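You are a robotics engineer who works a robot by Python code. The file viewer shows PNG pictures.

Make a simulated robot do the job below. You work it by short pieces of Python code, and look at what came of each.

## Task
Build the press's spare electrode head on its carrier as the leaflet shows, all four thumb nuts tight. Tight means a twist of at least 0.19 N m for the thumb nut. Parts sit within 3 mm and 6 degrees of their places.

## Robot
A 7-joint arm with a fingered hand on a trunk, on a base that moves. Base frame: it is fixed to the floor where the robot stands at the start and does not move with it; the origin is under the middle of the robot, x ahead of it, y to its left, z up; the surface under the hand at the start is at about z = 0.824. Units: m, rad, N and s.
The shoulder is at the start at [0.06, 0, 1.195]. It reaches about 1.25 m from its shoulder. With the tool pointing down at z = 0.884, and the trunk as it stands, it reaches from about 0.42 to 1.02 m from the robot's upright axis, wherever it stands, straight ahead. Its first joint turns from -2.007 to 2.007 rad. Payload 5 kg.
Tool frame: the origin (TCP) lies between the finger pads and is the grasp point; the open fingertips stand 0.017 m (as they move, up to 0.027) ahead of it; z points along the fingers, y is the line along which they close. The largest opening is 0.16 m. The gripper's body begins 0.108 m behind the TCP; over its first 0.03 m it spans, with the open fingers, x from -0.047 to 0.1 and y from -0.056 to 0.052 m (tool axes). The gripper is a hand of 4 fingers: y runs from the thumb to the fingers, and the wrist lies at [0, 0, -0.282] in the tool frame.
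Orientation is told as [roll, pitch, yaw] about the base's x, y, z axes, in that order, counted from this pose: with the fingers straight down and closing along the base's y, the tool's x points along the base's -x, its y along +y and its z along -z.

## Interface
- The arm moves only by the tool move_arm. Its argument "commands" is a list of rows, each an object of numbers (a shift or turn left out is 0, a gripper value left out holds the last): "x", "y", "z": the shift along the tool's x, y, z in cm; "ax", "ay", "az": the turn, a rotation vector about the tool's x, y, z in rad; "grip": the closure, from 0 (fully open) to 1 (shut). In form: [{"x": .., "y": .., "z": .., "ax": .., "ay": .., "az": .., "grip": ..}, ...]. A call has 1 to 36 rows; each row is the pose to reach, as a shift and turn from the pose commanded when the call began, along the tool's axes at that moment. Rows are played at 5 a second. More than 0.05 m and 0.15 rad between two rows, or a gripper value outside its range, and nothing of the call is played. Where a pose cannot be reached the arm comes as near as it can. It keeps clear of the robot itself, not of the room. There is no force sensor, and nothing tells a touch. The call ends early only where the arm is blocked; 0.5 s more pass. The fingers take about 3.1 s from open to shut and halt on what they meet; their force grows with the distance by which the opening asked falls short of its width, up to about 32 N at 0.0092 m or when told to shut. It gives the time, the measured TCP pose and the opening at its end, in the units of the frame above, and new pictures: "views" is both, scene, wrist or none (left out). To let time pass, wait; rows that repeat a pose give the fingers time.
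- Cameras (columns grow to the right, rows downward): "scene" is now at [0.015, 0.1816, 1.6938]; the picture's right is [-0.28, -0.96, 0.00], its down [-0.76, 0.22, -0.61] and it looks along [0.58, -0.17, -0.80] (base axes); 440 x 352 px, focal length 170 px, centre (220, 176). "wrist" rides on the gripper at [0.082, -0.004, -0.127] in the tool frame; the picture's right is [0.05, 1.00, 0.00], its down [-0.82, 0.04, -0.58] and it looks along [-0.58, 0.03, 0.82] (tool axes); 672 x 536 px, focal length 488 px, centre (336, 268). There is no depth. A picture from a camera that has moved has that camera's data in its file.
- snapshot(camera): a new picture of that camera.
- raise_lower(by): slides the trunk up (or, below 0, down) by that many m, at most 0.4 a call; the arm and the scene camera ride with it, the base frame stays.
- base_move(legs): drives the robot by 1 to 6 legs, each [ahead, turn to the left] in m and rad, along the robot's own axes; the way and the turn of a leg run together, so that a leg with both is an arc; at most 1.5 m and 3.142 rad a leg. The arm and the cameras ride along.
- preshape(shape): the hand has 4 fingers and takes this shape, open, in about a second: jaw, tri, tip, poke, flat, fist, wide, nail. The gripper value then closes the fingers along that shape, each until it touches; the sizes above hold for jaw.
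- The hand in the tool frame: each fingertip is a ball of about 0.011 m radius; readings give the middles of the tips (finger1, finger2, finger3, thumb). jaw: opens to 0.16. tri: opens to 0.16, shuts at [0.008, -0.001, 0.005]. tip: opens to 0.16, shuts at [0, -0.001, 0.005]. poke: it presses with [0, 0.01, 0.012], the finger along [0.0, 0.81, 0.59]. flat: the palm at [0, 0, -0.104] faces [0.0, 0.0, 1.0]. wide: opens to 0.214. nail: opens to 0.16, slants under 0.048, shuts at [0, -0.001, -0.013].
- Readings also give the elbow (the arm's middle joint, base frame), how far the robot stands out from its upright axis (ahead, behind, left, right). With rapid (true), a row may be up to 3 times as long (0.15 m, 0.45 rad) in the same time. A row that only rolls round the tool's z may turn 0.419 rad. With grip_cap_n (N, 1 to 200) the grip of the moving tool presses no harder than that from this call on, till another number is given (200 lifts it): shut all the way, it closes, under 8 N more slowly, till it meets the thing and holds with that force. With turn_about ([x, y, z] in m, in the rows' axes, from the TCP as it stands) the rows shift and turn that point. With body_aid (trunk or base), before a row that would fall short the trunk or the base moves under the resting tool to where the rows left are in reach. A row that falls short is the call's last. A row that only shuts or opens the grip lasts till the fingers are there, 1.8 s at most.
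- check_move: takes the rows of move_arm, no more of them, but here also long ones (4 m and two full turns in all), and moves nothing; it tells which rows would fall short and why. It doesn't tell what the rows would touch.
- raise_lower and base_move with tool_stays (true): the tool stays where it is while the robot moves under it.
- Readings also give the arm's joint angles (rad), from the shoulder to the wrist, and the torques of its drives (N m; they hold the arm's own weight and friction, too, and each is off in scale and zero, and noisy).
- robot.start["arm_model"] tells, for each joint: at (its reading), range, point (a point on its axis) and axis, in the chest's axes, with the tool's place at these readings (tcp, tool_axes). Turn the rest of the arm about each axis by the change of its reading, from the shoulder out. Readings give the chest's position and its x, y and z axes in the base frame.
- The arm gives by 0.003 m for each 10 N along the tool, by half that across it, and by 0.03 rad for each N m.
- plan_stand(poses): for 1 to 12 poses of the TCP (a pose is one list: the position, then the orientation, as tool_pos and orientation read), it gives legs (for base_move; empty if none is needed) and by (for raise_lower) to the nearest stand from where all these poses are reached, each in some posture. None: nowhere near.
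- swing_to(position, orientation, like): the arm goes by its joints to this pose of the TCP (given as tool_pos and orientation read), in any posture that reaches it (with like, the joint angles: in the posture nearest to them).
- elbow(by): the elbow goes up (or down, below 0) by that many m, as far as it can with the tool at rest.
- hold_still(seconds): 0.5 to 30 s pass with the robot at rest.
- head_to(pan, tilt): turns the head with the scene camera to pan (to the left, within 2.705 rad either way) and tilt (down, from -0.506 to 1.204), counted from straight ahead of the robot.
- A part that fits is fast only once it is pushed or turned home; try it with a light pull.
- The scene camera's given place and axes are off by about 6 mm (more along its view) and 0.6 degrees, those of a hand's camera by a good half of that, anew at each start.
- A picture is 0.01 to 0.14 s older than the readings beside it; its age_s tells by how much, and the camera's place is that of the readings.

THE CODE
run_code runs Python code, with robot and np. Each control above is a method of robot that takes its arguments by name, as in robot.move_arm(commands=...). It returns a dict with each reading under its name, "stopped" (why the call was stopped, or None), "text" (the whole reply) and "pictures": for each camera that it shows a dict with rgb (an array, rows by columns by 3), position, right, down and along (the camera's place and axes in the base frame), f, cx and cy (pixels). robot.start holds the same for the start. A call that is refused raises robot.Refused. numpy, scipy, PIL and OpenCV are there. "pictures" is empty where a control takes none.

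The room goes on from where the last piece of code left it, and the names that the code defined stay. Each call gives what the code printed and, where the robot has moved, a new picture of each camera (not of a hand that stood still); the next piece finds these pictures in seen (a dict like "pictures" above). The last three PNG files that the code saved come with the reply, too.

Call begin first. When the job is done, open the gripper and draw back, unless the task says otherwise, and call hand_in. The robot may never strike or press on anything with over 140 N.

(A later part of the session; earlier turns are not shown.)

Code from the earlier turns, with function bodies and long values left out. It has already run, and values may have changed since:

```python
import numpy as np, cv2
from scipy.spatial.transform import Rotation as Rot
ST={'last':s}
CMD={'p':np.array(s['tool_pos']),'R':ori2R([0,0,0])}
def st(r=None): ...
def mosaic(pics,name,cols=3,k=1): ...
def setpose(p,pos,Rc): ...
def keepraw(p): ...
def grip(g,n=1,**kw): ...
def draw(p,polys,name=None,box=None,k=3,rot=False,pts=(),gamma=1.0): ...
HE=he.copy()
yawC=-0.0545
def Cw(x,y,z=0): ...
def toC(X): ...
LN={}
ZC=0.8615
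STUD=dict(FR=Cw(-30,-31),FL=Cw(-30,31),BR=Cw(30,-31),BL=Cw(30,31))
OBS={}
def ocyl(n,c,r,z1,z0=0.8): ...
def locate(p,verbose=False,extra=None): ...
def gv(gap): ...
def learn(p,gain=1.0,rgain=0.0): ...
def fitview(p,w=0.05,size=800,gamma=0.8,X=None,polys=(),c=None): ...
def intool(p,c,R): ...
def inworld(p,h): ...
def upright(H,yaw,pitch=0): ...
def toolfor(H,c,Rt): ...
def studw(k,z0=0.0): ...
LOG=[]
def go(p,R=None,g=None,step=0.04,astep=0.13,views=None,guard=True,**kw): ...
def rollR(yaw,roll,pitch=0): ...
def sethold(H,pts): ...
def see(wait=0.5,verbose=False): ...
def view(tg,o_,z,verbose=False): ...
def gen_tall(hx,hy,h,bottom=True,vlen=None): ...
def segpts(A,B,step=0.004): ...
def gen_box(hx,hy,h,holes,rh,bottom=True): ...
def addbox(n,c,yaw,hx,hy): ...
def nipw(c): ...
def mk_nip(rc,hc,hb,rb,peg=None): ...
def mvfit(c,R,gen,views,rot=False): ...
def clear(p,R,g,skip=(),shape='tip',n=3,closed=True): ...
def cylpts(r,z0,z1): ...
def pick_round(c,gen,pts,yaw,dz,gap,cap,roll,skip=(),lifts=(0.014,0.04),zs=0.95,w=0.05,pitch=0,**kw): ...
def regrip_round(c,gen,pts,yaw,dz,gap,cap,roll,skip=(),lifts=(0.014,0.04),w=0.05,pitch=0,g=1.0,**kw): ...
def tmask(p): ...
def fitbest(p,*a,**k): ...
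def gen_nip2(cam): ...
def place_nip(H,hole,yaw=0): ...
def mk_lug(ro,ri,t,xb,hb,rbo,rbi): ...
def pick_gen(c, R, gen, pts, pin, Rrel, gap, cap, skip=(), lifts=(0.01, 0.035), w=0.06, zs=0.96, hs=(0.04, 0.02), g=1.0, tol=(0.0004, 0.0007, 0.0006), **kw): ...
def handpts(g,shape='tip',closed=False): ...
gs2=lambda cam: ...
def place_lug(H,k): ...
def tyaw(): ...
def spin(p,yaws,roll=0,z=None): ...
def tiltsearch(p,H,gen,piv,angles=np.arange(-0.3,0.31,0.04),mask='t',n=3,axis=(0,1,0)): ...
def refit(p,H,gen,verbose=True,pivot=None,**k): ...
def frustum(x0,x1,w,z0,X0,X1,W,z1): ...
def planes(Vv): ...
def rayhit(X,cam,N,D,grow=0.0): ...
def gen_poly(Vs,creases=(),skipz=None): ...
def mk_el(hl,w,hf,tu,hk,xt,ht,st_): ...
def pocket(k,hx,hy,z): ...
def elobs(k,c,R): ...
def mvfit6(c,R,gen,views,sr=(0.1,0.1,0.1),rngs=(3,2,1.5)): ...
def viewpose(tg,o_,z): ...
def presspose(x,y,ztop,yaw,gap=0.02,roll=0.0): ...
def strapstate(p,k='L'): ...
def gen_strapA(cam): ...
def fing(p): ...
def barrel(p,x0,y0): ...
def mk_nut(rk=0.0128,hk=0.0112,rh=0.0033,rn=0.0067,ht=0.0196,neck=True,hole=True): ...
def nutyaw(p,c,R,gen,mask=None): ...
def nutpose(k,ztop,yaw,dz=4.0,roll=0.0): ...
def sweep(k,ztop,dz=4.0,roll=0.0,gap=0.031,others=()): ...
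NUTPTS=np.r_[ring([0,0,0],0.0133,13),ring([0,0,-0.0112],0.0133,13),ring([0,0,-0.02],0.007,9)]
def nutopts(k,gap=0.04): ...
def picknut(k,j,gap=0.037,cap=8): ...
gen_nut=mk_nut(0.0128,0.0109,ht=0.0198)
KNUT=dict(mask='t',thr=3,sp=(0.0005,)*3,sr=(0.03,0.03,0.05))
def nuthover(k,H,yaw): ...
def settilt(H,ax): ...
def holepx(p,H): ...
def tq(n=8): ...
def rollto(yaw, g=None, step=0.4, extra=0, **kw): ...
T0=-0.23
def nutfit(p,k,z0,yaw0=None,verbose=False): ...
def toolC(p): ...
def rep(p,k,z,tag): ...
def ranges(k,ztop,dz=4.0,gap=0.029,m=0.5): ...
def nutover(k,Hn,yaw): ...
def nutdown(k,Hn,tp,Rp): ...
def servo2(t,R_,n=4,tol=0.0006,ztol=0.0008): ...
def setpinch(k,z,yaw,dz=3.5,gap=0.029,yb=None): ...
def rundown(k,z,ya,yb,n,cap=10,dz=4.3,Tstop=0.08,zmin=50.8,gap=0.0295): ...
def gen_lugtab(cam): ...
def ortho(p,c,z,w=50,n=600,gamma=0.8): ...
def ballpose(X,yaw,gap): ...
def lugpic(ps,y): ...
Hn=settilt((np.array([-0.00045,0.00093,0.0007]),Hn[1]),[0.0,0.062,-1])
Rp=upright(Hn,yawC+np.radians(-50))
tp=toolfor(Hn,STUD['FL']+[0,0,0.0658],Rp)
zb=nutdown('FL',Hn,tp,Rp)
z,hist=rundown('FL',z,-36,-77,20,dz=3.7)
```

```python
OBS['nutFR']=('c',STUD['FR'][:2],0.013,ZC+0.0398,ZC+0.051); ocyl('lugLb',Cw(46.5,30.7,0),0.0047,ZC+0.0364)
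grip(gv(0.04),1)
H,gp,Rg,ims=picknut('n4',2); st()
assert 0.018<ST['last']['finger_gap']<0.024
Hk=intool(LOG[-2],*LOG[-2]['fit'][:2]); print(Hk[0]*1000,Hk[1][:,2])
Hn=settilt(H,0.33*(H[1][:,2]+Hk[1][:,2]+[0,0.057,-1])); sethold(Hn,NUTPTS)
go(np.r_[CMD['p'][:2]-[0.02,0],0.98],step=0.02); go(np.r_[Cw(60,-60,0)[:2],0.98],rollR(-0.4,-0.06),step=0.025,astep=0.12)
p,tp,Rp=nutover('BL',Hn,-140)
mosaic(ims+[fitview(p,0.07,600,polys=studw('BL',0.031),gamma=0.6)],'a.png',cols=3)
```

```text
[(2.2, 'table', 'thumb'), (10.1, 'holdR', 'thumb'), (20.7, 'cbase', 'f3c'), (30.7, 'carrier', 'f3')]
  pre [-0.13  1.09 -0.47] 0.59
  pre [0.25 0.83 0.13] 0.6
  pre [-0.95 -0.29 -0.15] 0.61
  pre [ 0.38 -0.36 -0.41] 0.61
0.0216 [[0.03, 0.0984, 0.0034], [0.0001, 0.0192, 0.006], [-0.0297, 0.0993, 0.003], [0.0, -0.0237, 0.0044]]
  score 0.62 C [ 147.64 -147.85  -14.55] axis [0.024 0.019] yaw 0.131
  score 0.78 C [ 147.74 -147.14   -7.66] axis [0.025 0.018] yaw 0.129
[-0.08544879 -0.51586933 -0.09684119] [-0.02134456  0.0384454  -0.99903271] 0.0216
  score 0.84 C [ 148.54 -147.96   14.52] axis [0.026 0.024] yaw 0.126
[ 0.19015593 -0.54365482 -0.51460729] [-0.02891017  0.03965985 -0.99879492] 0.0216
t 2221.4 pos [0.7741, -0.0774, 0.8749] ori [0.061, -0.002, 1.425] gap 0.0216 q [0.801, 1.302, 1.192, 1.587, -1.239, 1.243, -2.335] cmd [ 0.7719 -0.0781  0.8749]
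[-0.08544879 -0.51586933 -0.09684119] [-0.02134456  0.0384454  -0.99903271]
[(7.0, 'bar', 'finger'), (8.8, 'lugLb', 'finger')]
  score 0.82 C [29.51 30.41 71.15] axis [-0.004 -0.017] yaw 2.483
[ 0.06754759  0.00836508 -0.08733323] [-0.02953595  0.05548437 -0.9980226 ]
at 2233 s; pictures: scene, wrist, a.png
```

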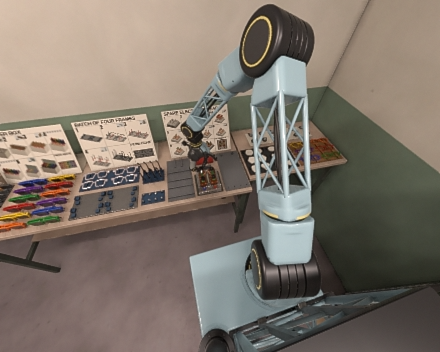

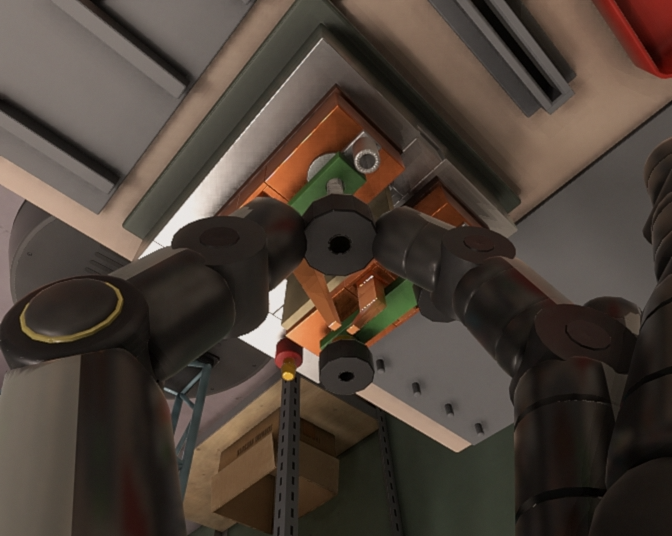

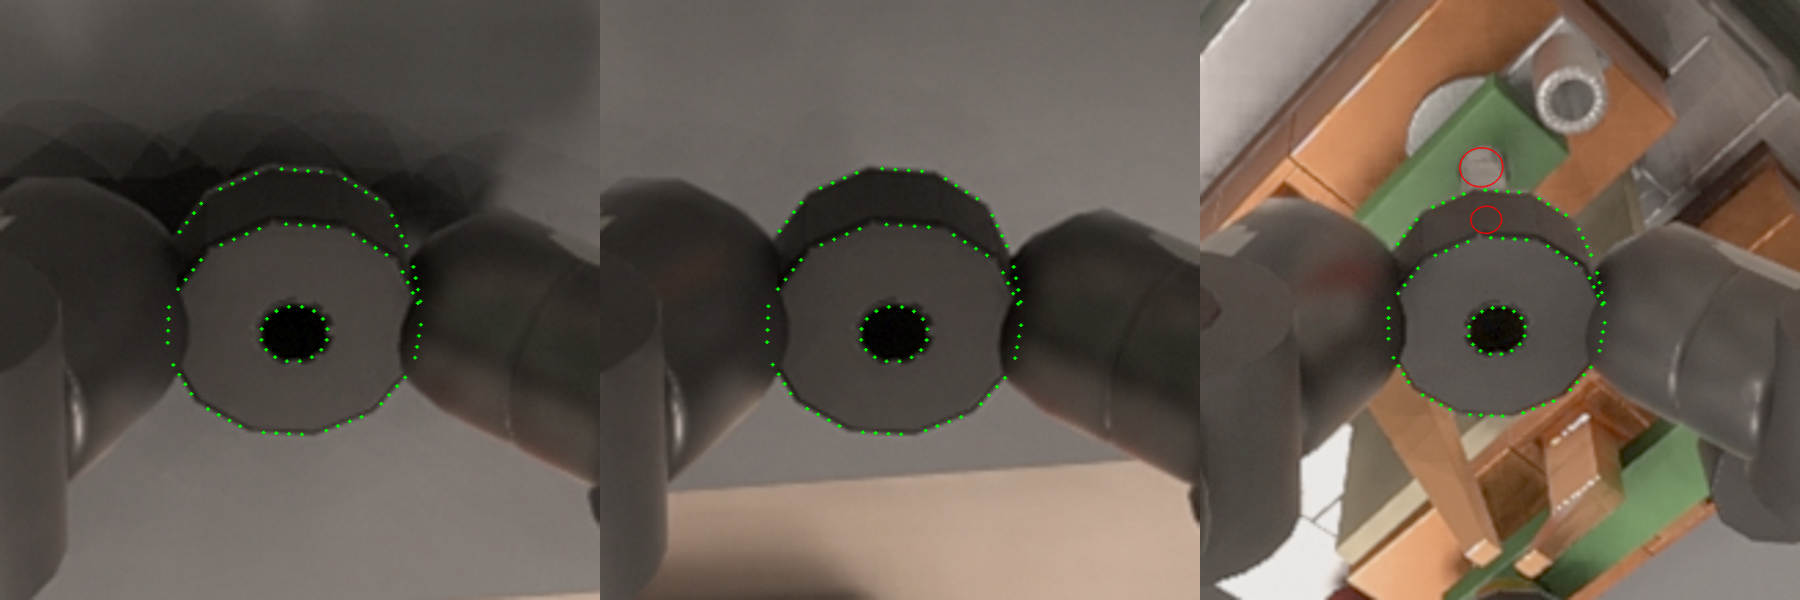

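```python
Hn=settilt((np.array([-0.0001,-0.00015,0.0001]),Hn[1]),[-0.005,0.055,-1]); Rp=upright(Hn,yawC+np.radians(-140)); tp=toolfor(Hn,STUD['BL']+[0,0,0.0658],Rp)
zb=nutdown('BL',Hn,tp,Rp)
if zb<37.5:
    grip(gv(0.030),3); sethold(None,None); p=see(); c,ph,s=nutfit(p,'BL',np.arange(51,58,0.7),verbose=True); mosaic([fitview(p,0.06,640,gamma=0.6)],'b.png',cols=1)
    if 53.5<c[2]<55.6 and s>0.45: z,hist=rundown('BL',54.8,-120,-160,10,dz=3.5)
```

```text
servo 0 [-0.7  -0.25 -0.33] [-2.2  2.2 -0.1] sd [0.17 0.1  0.16]
 servo 1 [-0.12 -0.22 -0.14] [-1.8  2.2 -0.3] sd [0.18 0.1  0.17]
0.002 neck [33.22 31.57 49.79] fit top [33.29 31.39 69.36] [-0.01  -0.012] hole px [-0.02  0.  ] lag 4.23
at 2237 s; pictures: scene, wrist, a.png
```

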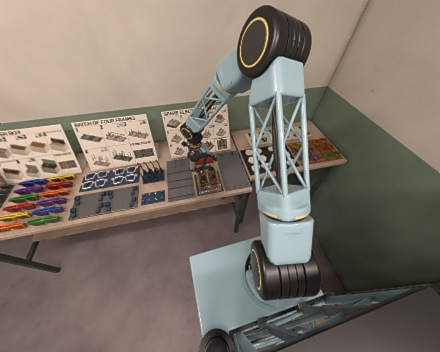

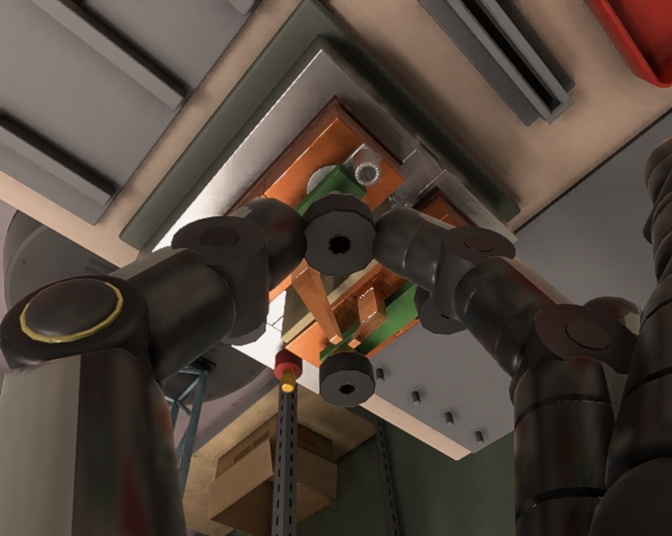

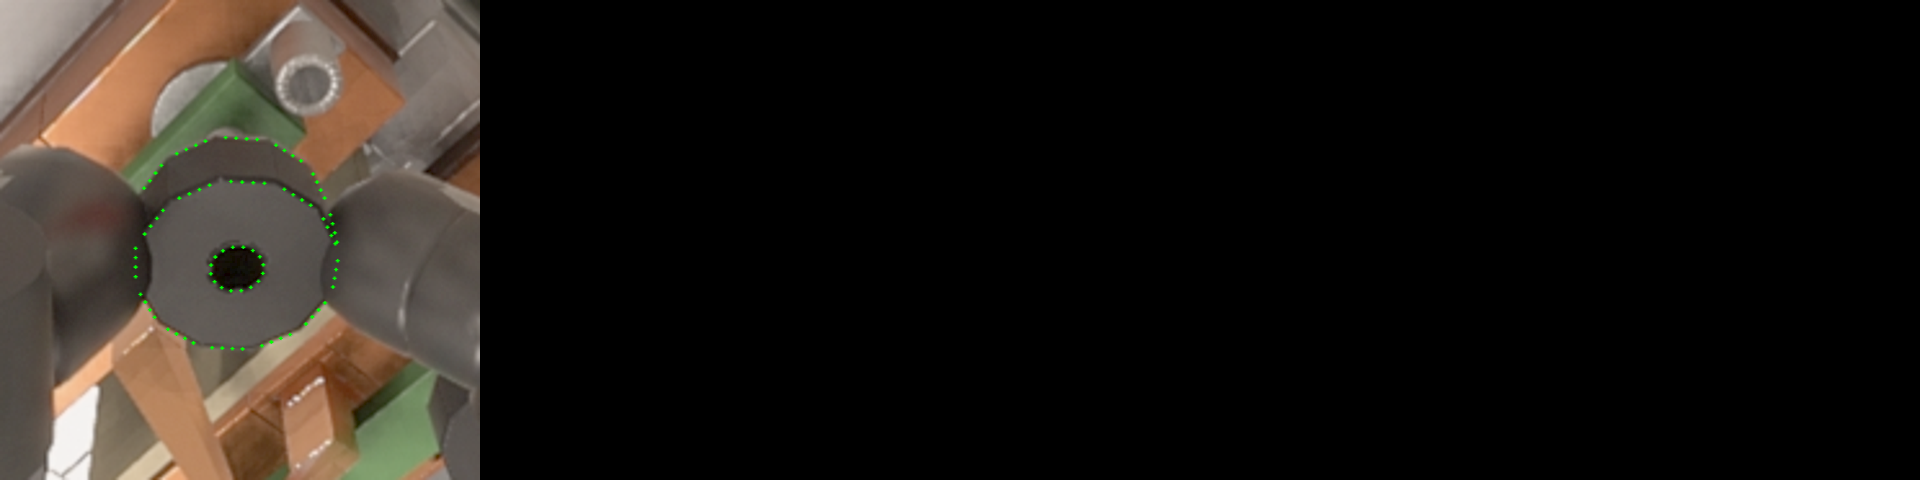

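```python
for q in LOG[-4:]: print((toC(q['pt'])-toC(np.array(q['rd']['tool_pos']))).round(2),q['used'])
q=LOG[-2]; draw(q,[np.array([A,B]) for k,(A,B,o) in LN.items()],'a.png',k=2)
```

```text
[-0.81  2.36 -0.24] [('cF', 9, -0.73), ('mRF', 28, -0.14), ('mRR', 3, 0.09), ('mLF', 12, 0.05), ('blRF', 4, 0.2), ('blRR', 8, -0.03), ('blLR', 5, -0.0)]
[ 0.78  1.53 -1.13] [('cF', 10, -0.91), ('mRF', 27, -0.18), ('mLR', 35, 0.26), ('mLF', 11, -0.01), ('blRF', 4, 0.19), ('blRR', 8, 0.26), ('blLR', 4, -0.28)]
[ 0.85  1.57 -1.03] [('cF', 10, -0.89), ('mRF', 27, -0.12), ('mLR', 35, 0.37), ('mLF', 11, 0.02), ('blRF', 4, 0.18), ('blRR', 8, 0.19), ('blLR', 4, -0.26)]
[2.17 3.07 4.  ] [('cF', 9, -0.26), ('mRF', 27, -0.09), ('mLR', 28, -0.17), ('mLF', 11, 0.04), ('blRF', 5, 0.43), ('blRR', 7, 0.18)]
at 2237 s; pictures: a.png
```

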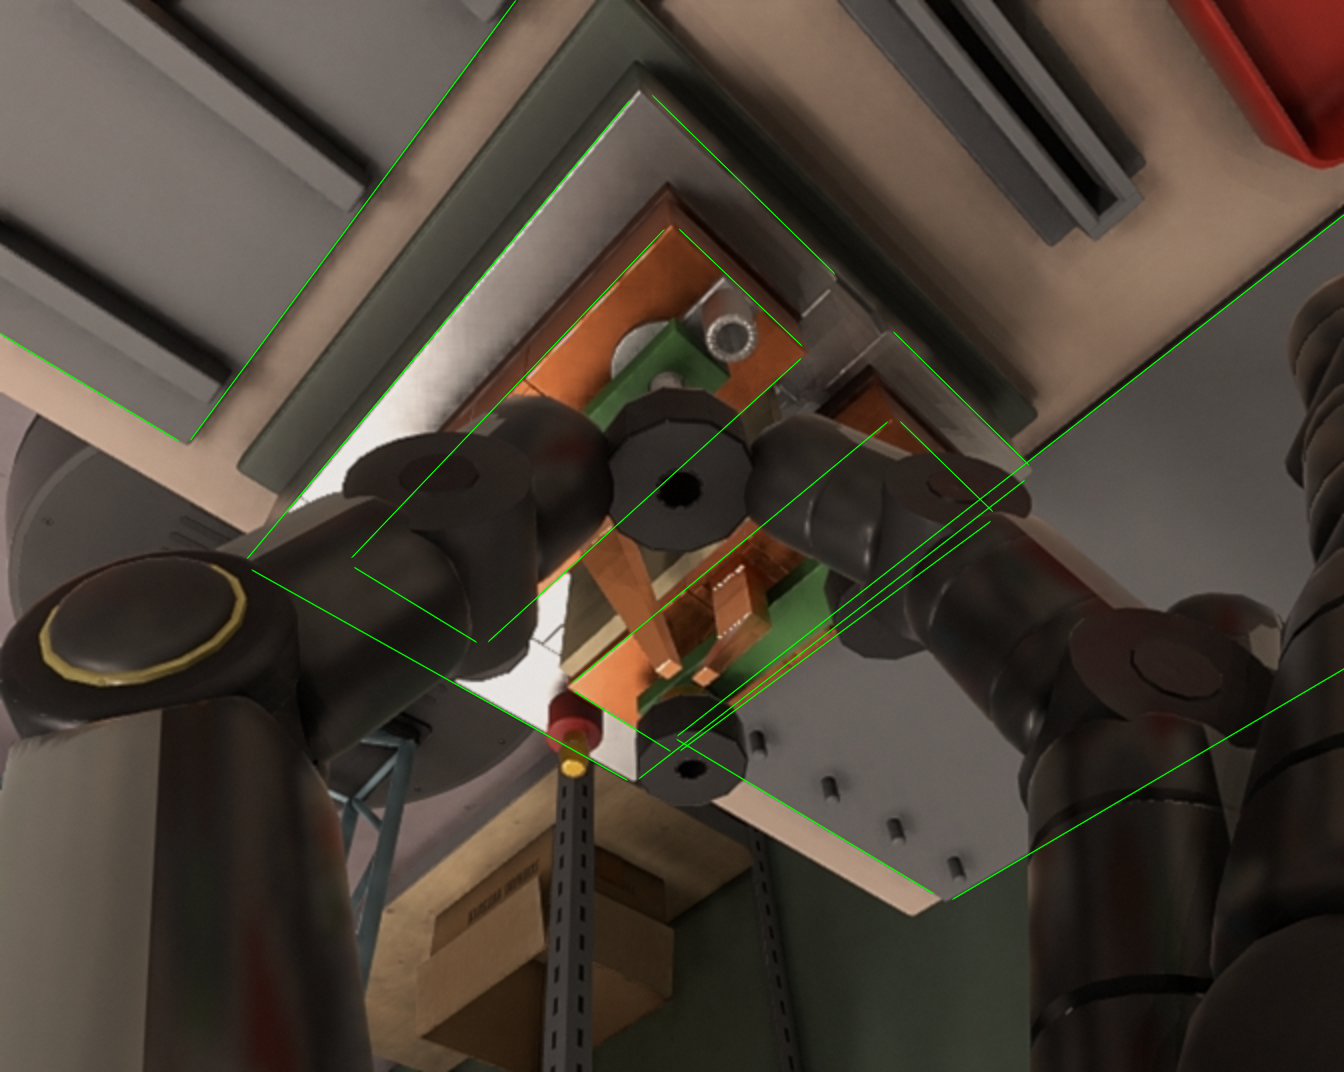

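```python
LN0=dict(LN); LN.pop('mLR')
for k in ('cL','cB1','cB2','blLL','blLB'): LN[k]=(LN0[k][0],LN0[k][1],None)
for q in LOG[-4:]:
    locate(q); c,R=inworld(q,Hn); print((toC(q['pt'])-toC(np.array(q['rd']['tool_pos']))).round(2),toC(c-R[:,2]*0.0198).round(2),(q['sd']*1000).round(2),q['used'])
```

```text
[-0.86  2.22 -0.51] [28.92 30.3  50.89] [0.06 0.06 0.14] [('cF', 9, -0.75), ('cB1', 12, -0.41), ('cB2', 13, 0.27), ('cL', 29, 0.68), ('mRF', 28, -0.22), ('mRR', 3, 0.1), ('mLF', 12, 0.0), ('blRF', 4, 0.11), ('blRR', 8, 0.02), ('blLB', 7, 0.25), ('blLR', 5, -0.06), ('blLL', 11, -0.24)]
[ 1.53  1.95 -0.34] [30.01 31.09 48.15] [0.07 0.07 0.14] [('cF', 10, -0.83), ('cB1', 12, -0.39), ('cB2', 12, 0.53), ('cL', 26, 0.81), ('mRF', 27, -0.23), ('mLF', 11, -0.11), ('blRF', 4, 0.1), ('blRR', 7, 0.06), ('blLB', 7, 0.3), ('blLR', 4, -0.19), ('blLL', 9, -0.21)]
[ 1.43  1.98 -0.31] [30.42 31.16 48.28] [0.07 0.07 0.14] [('cF', 10, -0.79), ('cB1', 13, -0.23), ('cB2', 11, 0.33), ('cL', 26, 0.84), ('mRF', 27, -0.16), ('mLF', 11, -0.02), ('blRF', 4, 0.2), ('blRR', 7, 0.12), ('blLB', 7, 0.36), ('blLR', 4, -0.16), ('blLL', 9, -0.25)]
[0.   3.75 0.8 ] [31.03 32.25 46.59] [0.06 0.07 0.14] [('cF', 10, -0.83), ('cB1', 13, -0.36), ('cB2', 13, 0.11), ('cL', 26, 0.88), ('mRF', 27, -0.2), ('mLF', 11, -0.0), ('blRF', 4, 0.14), ('blRR', 8, 0.15), ('blLB', 7, 0.32), ('blLR', 4, -0.12), ('blLL', 9, -0.31)]
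at 2237 s; pictures: none, as the robot has not moved
```

```python
go(CMD['p']+[0,0,0.003],step=0.002); p=see(); learn(p,0.5)
zb=nutdown('BL',Hn,tp,Rp)
if zb<37.5:
    grip(gv(0.030),3); sethold(None,None); p=see(); c,ph,s=nutfit(p,'BL',np.arange(51,58,0.7),verbose=True); mosaic([fitview(p,0.06,640,gamma=0.6)],'b.png',cols=1)
    if 53.5<c[2]<55.6 and s>0.45: z,hist=rundown('BL',54.8,-120,-160,10,dz=3.5)
```

```text
servo 0 [ 2.44 -0.46  0.53] [-1.   3.  -0.8] sd [0.06 0.07 0.15]
 servo 1 [0.61 0.2  0.51] [-0.5  1.4 -1.2] sd [0.07 0.07 0.14]
 servo 2 [-3.54 -0.56 -0.64] [ 0.6 -1.1  3.2] sd [0.08 0.08 0.19]
 servo 3 [2.36 1.14 0.05] [-2.1  3.5 -0.2] sd [0.06 0.07 0.14]
 servo 4 [ 1.08 -0.26  1.  ] [-1.   2.  -1.1] sd [0.07 0.07 0.14]
 servo 5 [ 0.47  0.14 -0.57] [-1.8  2.6 -1. ] sd [0.07 0.07 0.14]
 servo 6 [ 0.52  0.16 -0.55] [-1.8  2.6 -1. ] sd [0.07 0.07 0.14]
0.002 neck [30.59 31.23 45.61] fit top [30.7  31.06 65.22] [-0.009 -0.013] hole px [-0.1   0.01] lag 0.46
0.0035 neck [29.58 31.44 44.2 ] fit top [29.7  31.28 63.8 ] [-0.011 -0.011] hole px [-0.04  0.  ] lag 0.54
0.005 neck [29.63 30.63 41.68] fit top [29.7  30.42 61.18] [-0.008 -0.01 ] hole px [-0.05 -0.02] lag -0.48
0.007 neck [29.91 30.72 40.27] fit top [30.43 29.95 59.84] [ 0.003 -0.035] hole px [2.23 0.17] lag 0.12
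at 2250 s; pictures: scene, wrist, a.png
```

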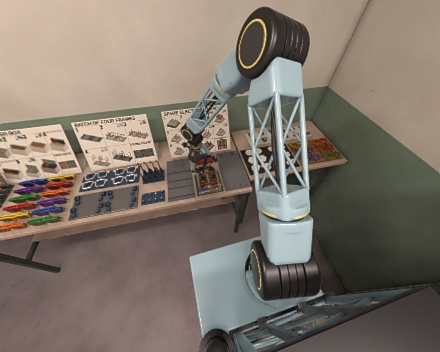

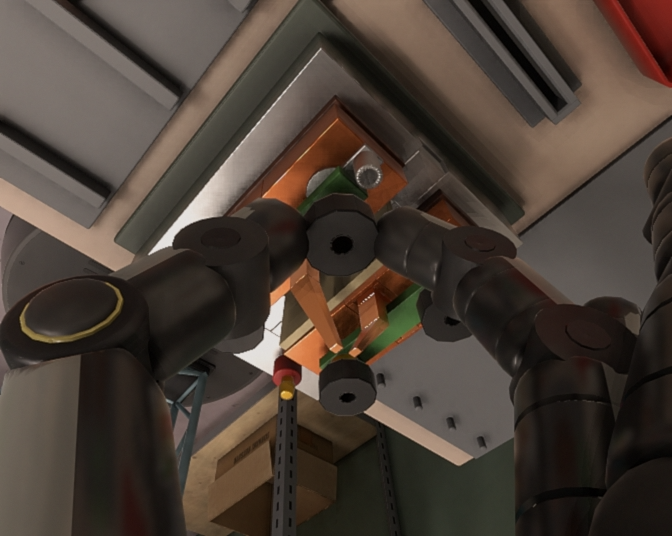

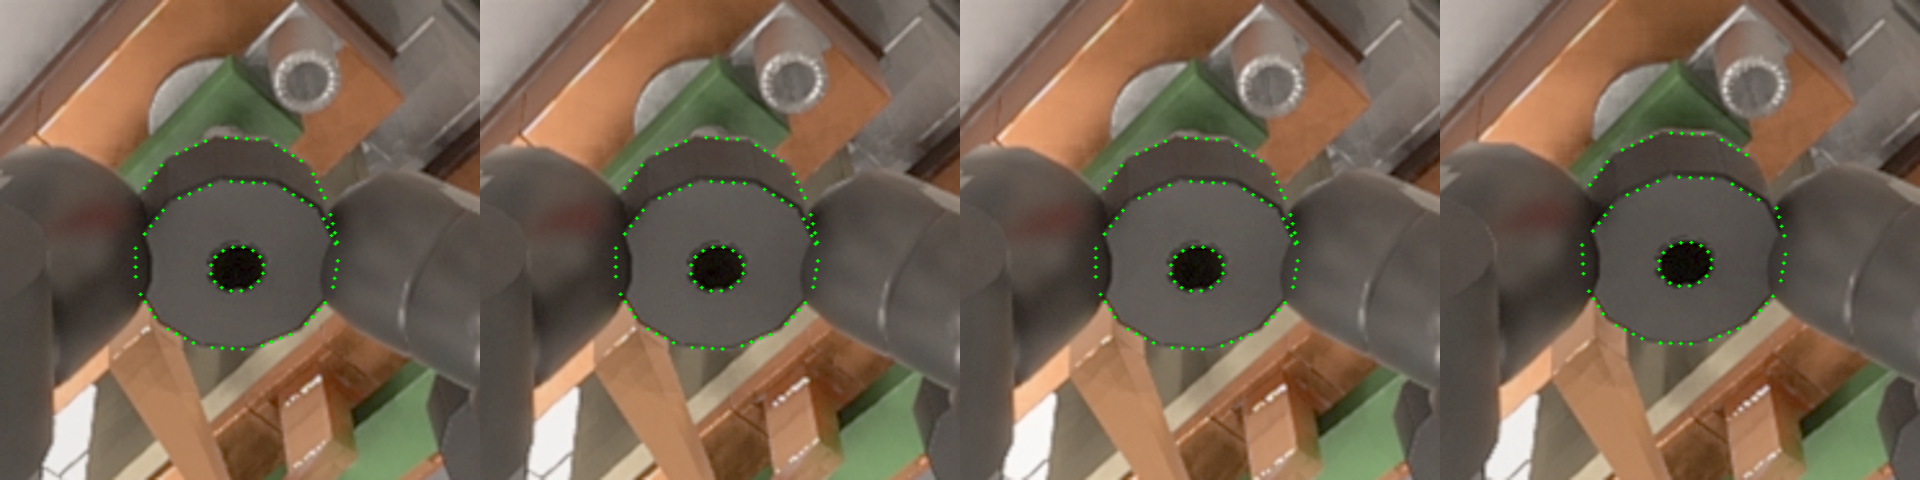

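```python
b=CMD['p'].copy(); h,c2,R2=refit(ST['pic'],Hn,gen_nut,verbose=False,**KNUT); Hn2=(h[0],Hn[1]); h0=holepx(ST['pic'],Hn2)
for d in (0.0015,0.003,0.0042,0.0052,0.006):
    go(b-[0,0,d],step=0.001); p=see(); h,c2,R2=refit(p,Hn2,gen_nut,verbose=False,**KNUT); hp=holepx(p,Hn2)-h0; print(d,'top',toC(c2).round(2),R2[:2,2].round(3),hp.round(2))
    if toC(c2)[2]<55.2 or abs(hp[1])>2: break
grip(gv(0.030),3); sethold(None,None); p=see(); c,ph,s=nutfit(p,'BL',np.arange(51,60,0.7),verbose=True); mosaic([fitview(p,0.06,640,gamma=0.6)],'b.png',cols=1)
if 53.5<c[2]<55.6 and s>0.4: z,hist=rundown('BL',54.8,-120,-160,10,dz=3.5)
```

```text
0.0015 top [30.51 30.15 58.02] [ 0.    -0.036] [ 0.02 -0.04]
0.003 top [30.52 30.12 58.04] [-0.    -0.036] [0.01 0.  ]
0.0042 top [30.88 30.34 56.39] [-0.029 -0.024] [0.01 0.01]
0.0052 top [30.   30.68 54.41] [-0.022 -0.007] [-1.25 -0.16]
  nut BL top [29.92 30.84 54.62] axis [-0.021 -0.012] phase 22.3 score 0.67
 0 z 54.3/55.1 est 54.7 ph 24.5->18.3 slip   4.1 sc 0.69/0.63 tool [30.2 30.9 56.3] gap 22.0 T -0.02>0.00
 1 z 54.1/54.7 est 54.5 ph 18.8-> 9.4 slip   0.8 sc 0.72/0.56 tool [30.1 31.3 56.4] gap 20.8 T -0.01>0.01
 2 z 53.9/54.8 est 54.4 ph  9.8->29.8 slip   0.3 sc 0.68/0.60 tool [30.1 31.4 56.3] gap 19.7 T -0.01>-0.04
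 3 z 53.6/54.9 est 54.3 ph 29.9->19.9 slip  -0.1 sc 0.82/0.56 tool [30.2 31.3 57. ] gap 18.8 T 0.07>0.00
 4 z 54.0/54.6 est 54.2 ph 19.4-> 6.9 slip  -2.7 sc 0.73/0.59 tool [30.  31.5 56.3] gap 19.2 T 0.04>0.00
 5 z 53.7/54.4 est 54.1 ph  5.9->24.2 slip  -1.4 sc 0.70/0.59 tool [30.7 31.2 55.9] gap 20.5 T 0.02>-0.00
 6 z 53.7/54.4 est 54.0 ph 24.8->11.4 slip  -3.4 sc 0.70/0.58 tool [30.6 31.4 55.8] gap 20.5 T 0.05>-0.00
 7 z 53.4/54.1 est 53.8 ph 11.9-> 1.8 slip   0.0 sc 0.66/0.60 tool [30.8 31.  55.8] gap 20.7 T -0.02>0.03
 8 z 53.2/54.1 est 53.7 ph 30.0->25.3 slip   5.5 sc 0.71/0.57 tool [30.9 31.6 55.8] gap 20.7 T 0.04>-0.01
 9 z 53.2/54.1 est 53.6 ph 27.5->19.7 slip   2.6 sc 0.74/0.62 tool [31.  31.6 55.7] gap 19.5 T 0.00>0.02
at 2338 s; pictures: scene, wrist, b.png
```

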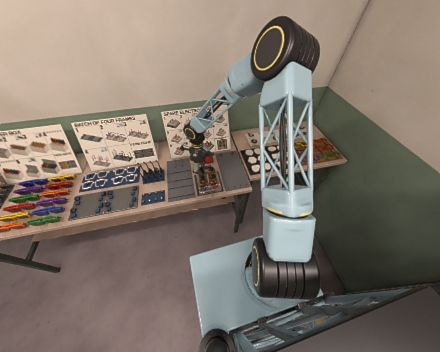

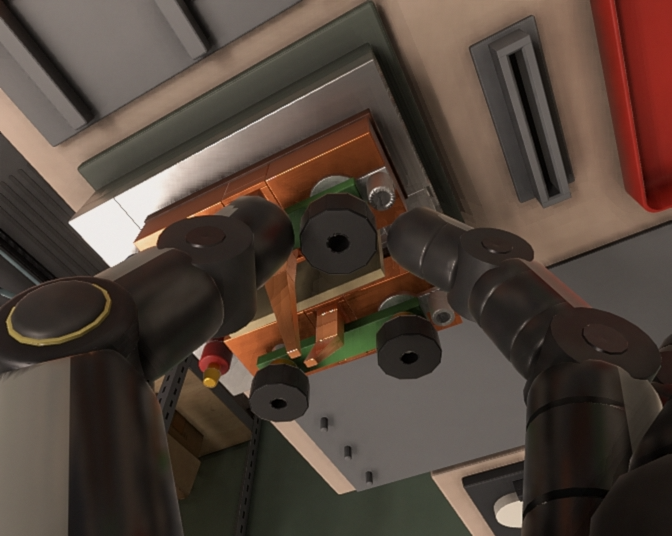

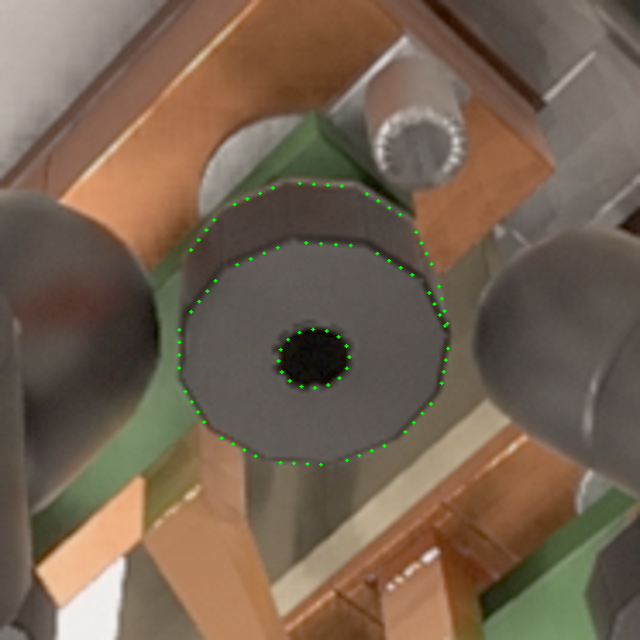

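```python
z,hist=rundown('BL',z,-125,-159,14,dz=3.5)
z,hist=rundown('BL',z,-130,-155,8,dz=3.5)
mosaic([fitview(q,0.09,600,gamma=0.6) for q in (hist[0],hist[len(hist)//2],hist[-1])],'a.png',cols=3)
print(barrel(ST['pic'],46.5,30.7))
```

```text
0 z 53.2/54.0 est 53.6 ph 19.7->16.0 slip   0.1 sc 0.68/0.59 tool [31.3 31.7 55.4] gap 19.0 T 0.02>-0.04
   big error [-0.5 -4.2 -1.5]
 1 z 56.9/53.7 est 53.5 ph 23.2-> 9.1 slip  19.8 sc 0.14/0.59 tool [31.8 31.2 55.9] gap 21.6 T -0.01>0.02
   big error [ 2.  -0.2  1.7]
 2 z 52.9/53.9 est 53.4 ph  9.7-> 8.2 slip   2.5 sc 0.67/0.61 tool [30.2 32.1 55.1] gap 22.2 T -0.05>0.01
 3 z 53.3/53.9 est 53.4 ph  9.8-> 7.4 slip   1.7 sc 0.60/0.57 tool [30.4 31.5 55.1] gap 20.8 T -0.02>-0.02
 4 z 52.8/53.7 est 53.3 ph  7.6-> 2.2 slip  -1.4 sc 0.69/0.63 tool [30.4 31.4 55.6] gap 20.2 T 0.02>-0.02
 5 z 52.9/53.5 est 53.2 ph  2.7->25.6 slip  -3.0 sc 0.74/0.59 tool [30.1 31.5 55.5] gap 21.4 T 0.05>-0.02
 6 z 52.8/53.6 est 53.1 ph 27.0->25.3 slip   2.5 sc 0.73/0.60 tool [30.4 32.  54.7] gap 21.4 T 0.04>-0.03
 7 z 52.6/53.4 est 53.0 ph 26.8->24.4 slip   1.6 sc 0.73/0.57 tool [30.8 30.9 55.7] gap 19.5 T -0.03>0.01
 8 z 52.3/53.2 est 52.9 ph 26.1->19.4 slip  -2.7 sc 0.65/0.60 tool [30.6 31.1 54.7] gap 19.1 T 0.00>-0.02
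   big error [-1.4 -3.1 -1.7]
 9 z 52.5/53.3 est 52.8 ph 19.0->13.8 slip  -1.4 sc 0.70/0.60 tool [30.3 31.2 54.2] gap 19.5 T 0.05>-0.02
10 z 52.6/53.2 est 52.8 ph 15.1->13.9 slip   2.6 sc 0.55/0.59 tool [30.  31.1 53.8] gap 19.7 T -0.01>-0.01
11 z 52.5/55.6 est 52.7 ph 15.7->12.7 slip   1.4 sc 0.54/0.49 tool [28.7 31.7 55. ] gap 19.0 T -0.02>0.01
12 z 52.3/55.5 est 52.6 ph 11.1-> 6.7 slip  -0.6 sc 0.70/0.45 tool [28.2 31.2 55.1] gap 20.0 T 0.01>-0.03
13 z 49.0/52.6 est 52.5 ph 22.3-> 3.8 slip  15.4 sc 0.16/0.59 tool [30.5 31.  54.4] gap 22.0 T -0.01>-0.04
 0 z 52.1/53.0 est 52.5 ph  3.8->11.2 slip   2.4 sc 0.66/0.62 tool [30.3 31.3 54.3] gap 18.5 T -0.02>-0.04
   big error [-2.3  0.7 -1.3]
 1 z 52.2/53.0 est 52.5 ph  8.2->13.5 slip   0.6 sc 0.67/0.63 tool [30.3 30.9 54.1] gap 21.0 T 0.01>0.02
 2 z 52.1/52.5 est 52.4 ph 14.8->28.0 slip   8.0 sc 0.69/0.56 tool [31.2 31.2 54. ] gap 22.9 T -0.04>-0.01
 3 z 52.0/52.6 est 52.3 ph 27.0-> 1.2 slip  -1.0 sc 0.66/0.57 tool [29.9 31.  53.2] gap 22.6 T 0.04>-0.01
 4 z 51.9/52.3 est 52.2 ph  1.4-> 9.0 slip   2.1 sc 0.63/0.62 tool [30.2 31.1 53.4] gap 20.6 T -0.02>-0.01
 5 z 51.8/52.4 est 52.1 ph  8.7->13.1 slip  -0.6 sc 0.69/0.61 tool [30.2 31.3 53.6] gap 20.6 T 0.01>0.01
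 6 z 51.9/54.5 est 52.5 ph 16.4->23.6 slip   2.1 sc 0.67/0.53 tool [27.5 31.6 53.3] gap 20.5 T -0.05>0.00
 7 z 51.6/52.1 est 52.2 ph 23.2->27.0 slip  -1.0 sc 0.66/0.57 tool [29.8 31.3 53.5] gap 20.6 T 0.03>-0.02
(array([46.58, 30.85, 36.4 ]), np.float64(3.32), array([34.92,  0.42]))
at 2530 s; pictures: scene, wrist, a.png
```

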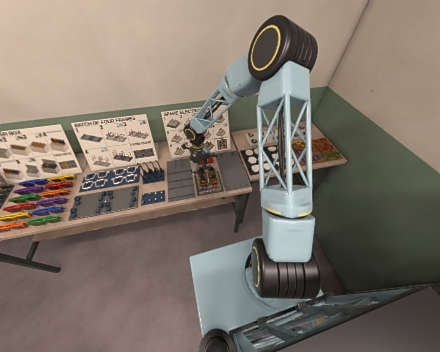

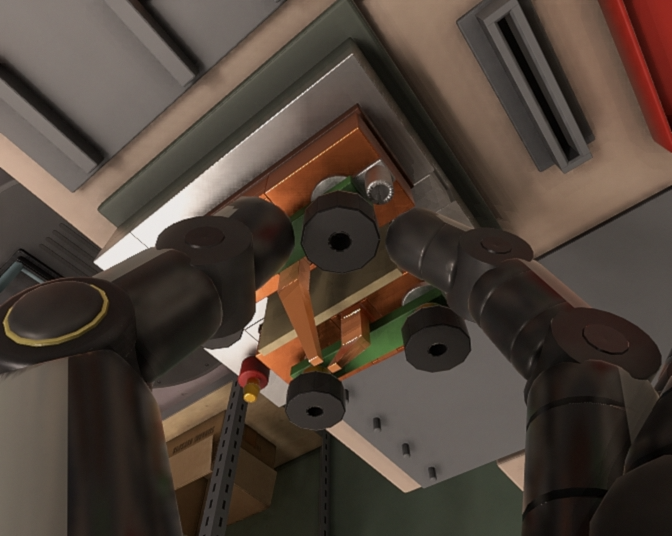

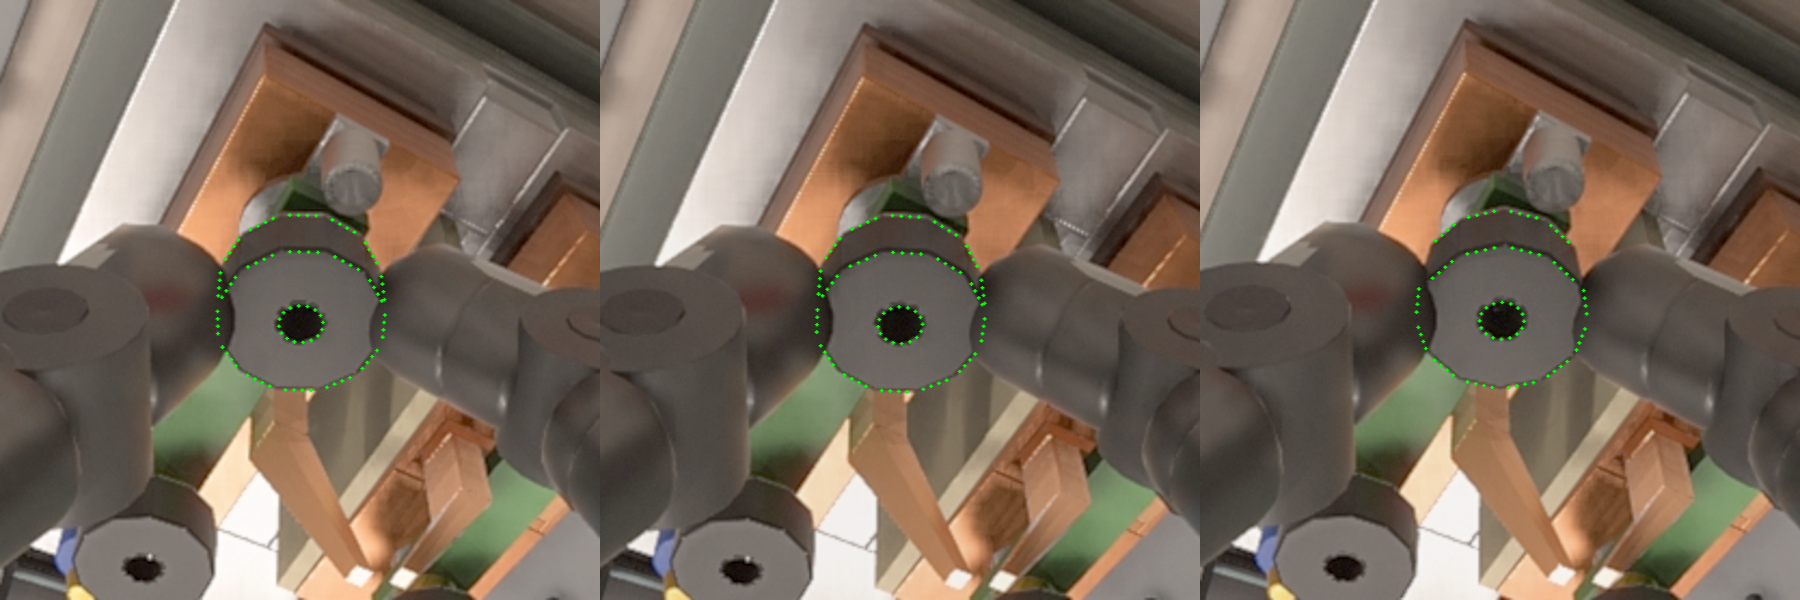

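```python
BIAS={'p':np.zeros(3)}
def fixcam(p):
    keepraw(p); setpose(p,p['pos0']+p['R0']@HE[:3]+BIAS['p'],p['R0']@Rot.from_rotvec(HE[3:6]).as_matrix()); return p
D=np.array([q['position']-(q['pos0']+q['R0']@HE[:3]) for q in LOG[-30:]]); print(np.median(D,0)*1000,D.std(0)*1000)
BIAS['p']=np.median(D,0)
z,hist=rundown('BL',52.0,-130,-155,24,dz=3.5)
mosaic([fitview(q,0.09,600,gamma=0.6) for q in (hist[0],hist[len(hist)//2],hist[-1])],'a.png',cols=3)
print(barrel(ST['pic'],46.5,30.7))
```

```text
[ 0.6290138   0.68447193 -0.59879127] [0.63084884 0.40160851 0.67808429]
 0 z 51.5/52.5 est 51.9 ph 27.3-> 6.2 slip   3.8 sc 0.67/0.60 tool [30.5 31.1 53.6] gap 21.5 T -0.03>-0.04
 1 z 51.4/52.2 est 51.9 ph  5.9->10.5 slip  -0.6 sc 0.71/0.58 tool [29.6 31.3 52.9] gap 20.1 T 0.05>-0.02
 2 z 51.7/52.0 est 51.8 ph 12.4->21.1 slip   3.4 sc 0.67/0.65 tool [29.9 31.4 53.7] gap 21.1 T -0.05>-0.01
 3 z 51.5/51.8 est 51.7 ph 21.5->25.4 slip  -1.3 sc 0.71/0.55 tool [30.7 31.1 53.5] gap 20.6 T 0.05>0.01
 4 z 51.4/51.9 est 51.6 ph 26.3-> 5.1 slip   3.7 sc 0.67/0.59 tool [30.3 31.4 53.3] gap 20.6 T -0.04>-0.01
 5 z 51.3/51.8 est 51.6 ph  3.4-> 8.7 slip   0.2 sc 0.68/0.58 tool [30.5 31.2 53.2] gap 19.4 T 0.02>-0.02
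 6 z 51.4/51.6 est 51.5 ph  9.8->20.0 slip   4.8 sc 0.67/0.61 tool [29.9 31.2 53.3] gap 20.8 T -0.02>0.01
 7 z 51.3/51.9 est 51.5 ph 20.3->24.2 slip  -1.3 sc 0.68/0.58 tool [30.1 31.  53.5] gap 20.0 T 0.01>-0.03
 8 z 51.1/51.7 est 51.4 ph 25.6-> 4.0 slip   3.2 sc 0.72/0.56 tool [30.3 31.1 53.9] gap 20.3 T -0.03>-0.00
 9 z 51.1/51.5 est 51.3 ph  3.5-> 9.0 slip   0.2 sc 0.70/0.58 tool [30.  31.2 53.5] gap 19.0 T 0.00>-0.01
10 z 51.3/51.7 est 51.4 ph  8.7->28.8 slip  15.4 sc 0.67/0.56 tool [30.4 30.9 53.2] gap 19.8 T -0.03>0.03
11 z 50.9/51.3 est 51.2 ph 28.3-> 2.7 slip  -0.7 sc 0.71/0.58 tool [30.3 31.  53.1] gap 21.5 T 0.04>0.02
12 z 50.9/51.5 est 51.2 ph  3.4->14.3 slip   5.8 sc 0.64/0.62 tool [30.1 30.4 52.8] gap 20.2 T 0.00>0.04
13 z 51.2/51.6 est 51.2 ph 13.7->22.8 slip   3.9 sc 0.70/0.60 tool [30.3 31.9 52.4] gap 21.4 T 0.01>0.09
(array([44.58, 31.18, 36.4 ]), np.float64(3.32), array([30.8 ,  0.48]))
at 2643 s; pictures: scene, wrist, a.png
```

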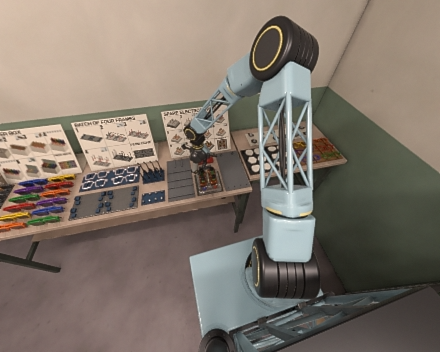

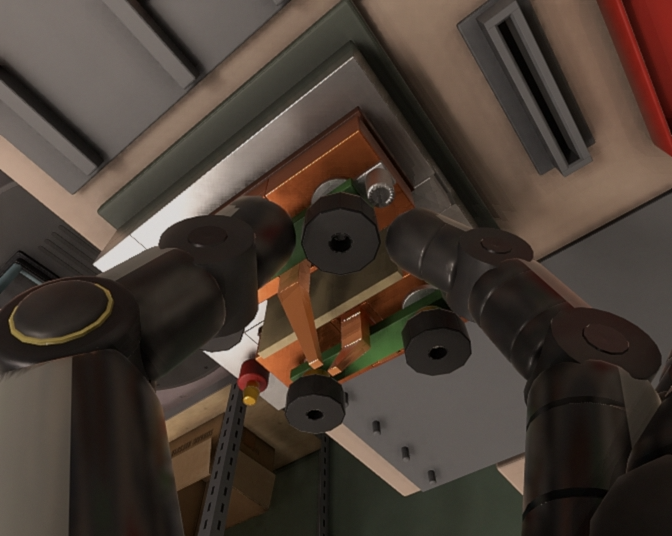

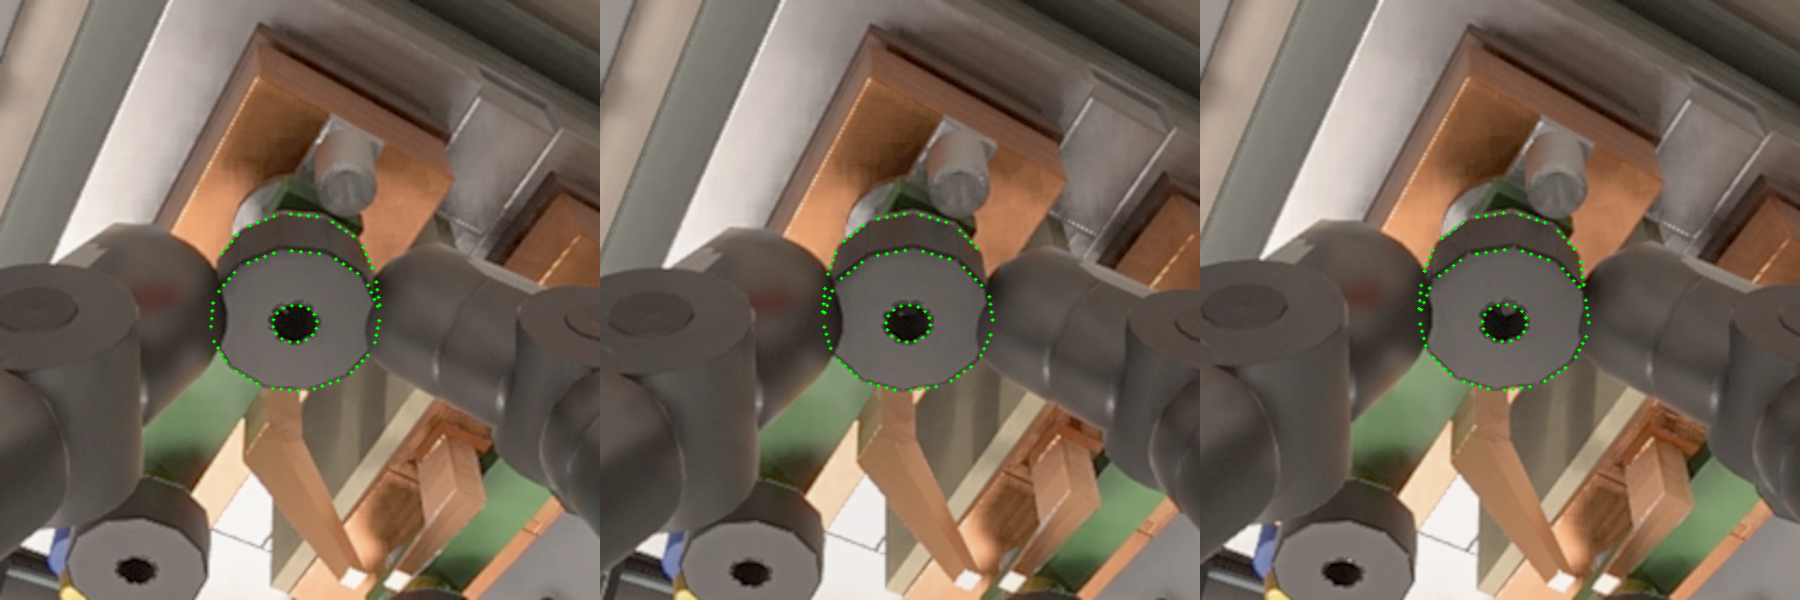

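```python
OBS['nutBL']=('c',STUD['BL'][:2],0.013,ZC+0.0398,ZC+0.051); TIGHT={}
def tighten(k,ya,yb,cap=18,Tgoal=0.30,step=5,nstroke=4,dz=4.2,z=50.9):
    for s_ in range(nstroke):
        p=setpinch(k,z,ya,dz=dz,yb=yb); c,ph0,sc=nutfit(p,k,[50.4,51.1]); Tz=tq(5).mean(); print(k,'open: phase %.1f z %.1f sc %.2f zero %.3f'%(ph0,c[2],sc,Tz),toC(p['pt']).round(1))
        grip(gv(0.008),2,grip_cap_n=cap); y=ya; done=False; last=ph0; tot=0
        while y>yb+0.1:
            y=max(yb,y-step); rollto(np.radians(y)); p=see(); c,ph,sc=nutfit(p,k,[50.4,51.1]); T=np.mean([p['rd']['joint torques'][6]]+list(tq(3)))-T0
            if T>Tgoal-0.03: T=(4*T+6*(tq(6).mean()-T0))/10
            tot+=(last-ph+10)%30-10; last=ph
            print('   hand %5.1f nut turned %5.1f T %.3f gap %.1f z %.1f sc %.2f'%(ya-y,tot,T,p['gap']*1000,c[2],sc))
            if T>=Tgoal: done=True; break
        pl=p; grip(gv(0.0295),2); p=see(); c,ph,sc=nutfit(p,k,[50.4,51.1]); print('   released: phase %.1f (held %.1f) z %.1f T %.3f'%(ph,last,c[2],tq(3).mean()-T0))
        TIGHT[k]=(T,ph)
        if done: return pl,p
        rollto(np.radians(ya))
    return pl,p
pl,p=tighten('BL',-131,-153,nstroke=1); rollto(np.radians(-131))
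mosaic([fitview(q,0.09,700,gamma=0.6) for q in (pl,p)],'a.png',cols=2)
```

```text
BL open: phase 23.7 z 50.9 sc 0.72 zero -0.248 [30.6 31.4 52.4]
   hand   5.0 nut turned   1.3 T 0.083 gap 20.6 z 51.1 sc 0.62
   hand  10.0 nut turned   6.4 T 0.100 gap 20.5 z 51.0 sc 0.57
   hand  15.0 nut turned  11.7 T 0.128 gap 20.6 z 51.5 sc 0.59
   hand  20.0 nut turned  16.1 T 0.105 gap 20.6 z 52.4 sc 0.47
   hand  22.0 nut turned  17.3 T 0.113 gap 20.6 z 51.5 sc 0.56
   released: phase 5.6 (held 6.4) z 51.0 T -0.017
at 2666 s; pictures: scene, wrist, a.png
```

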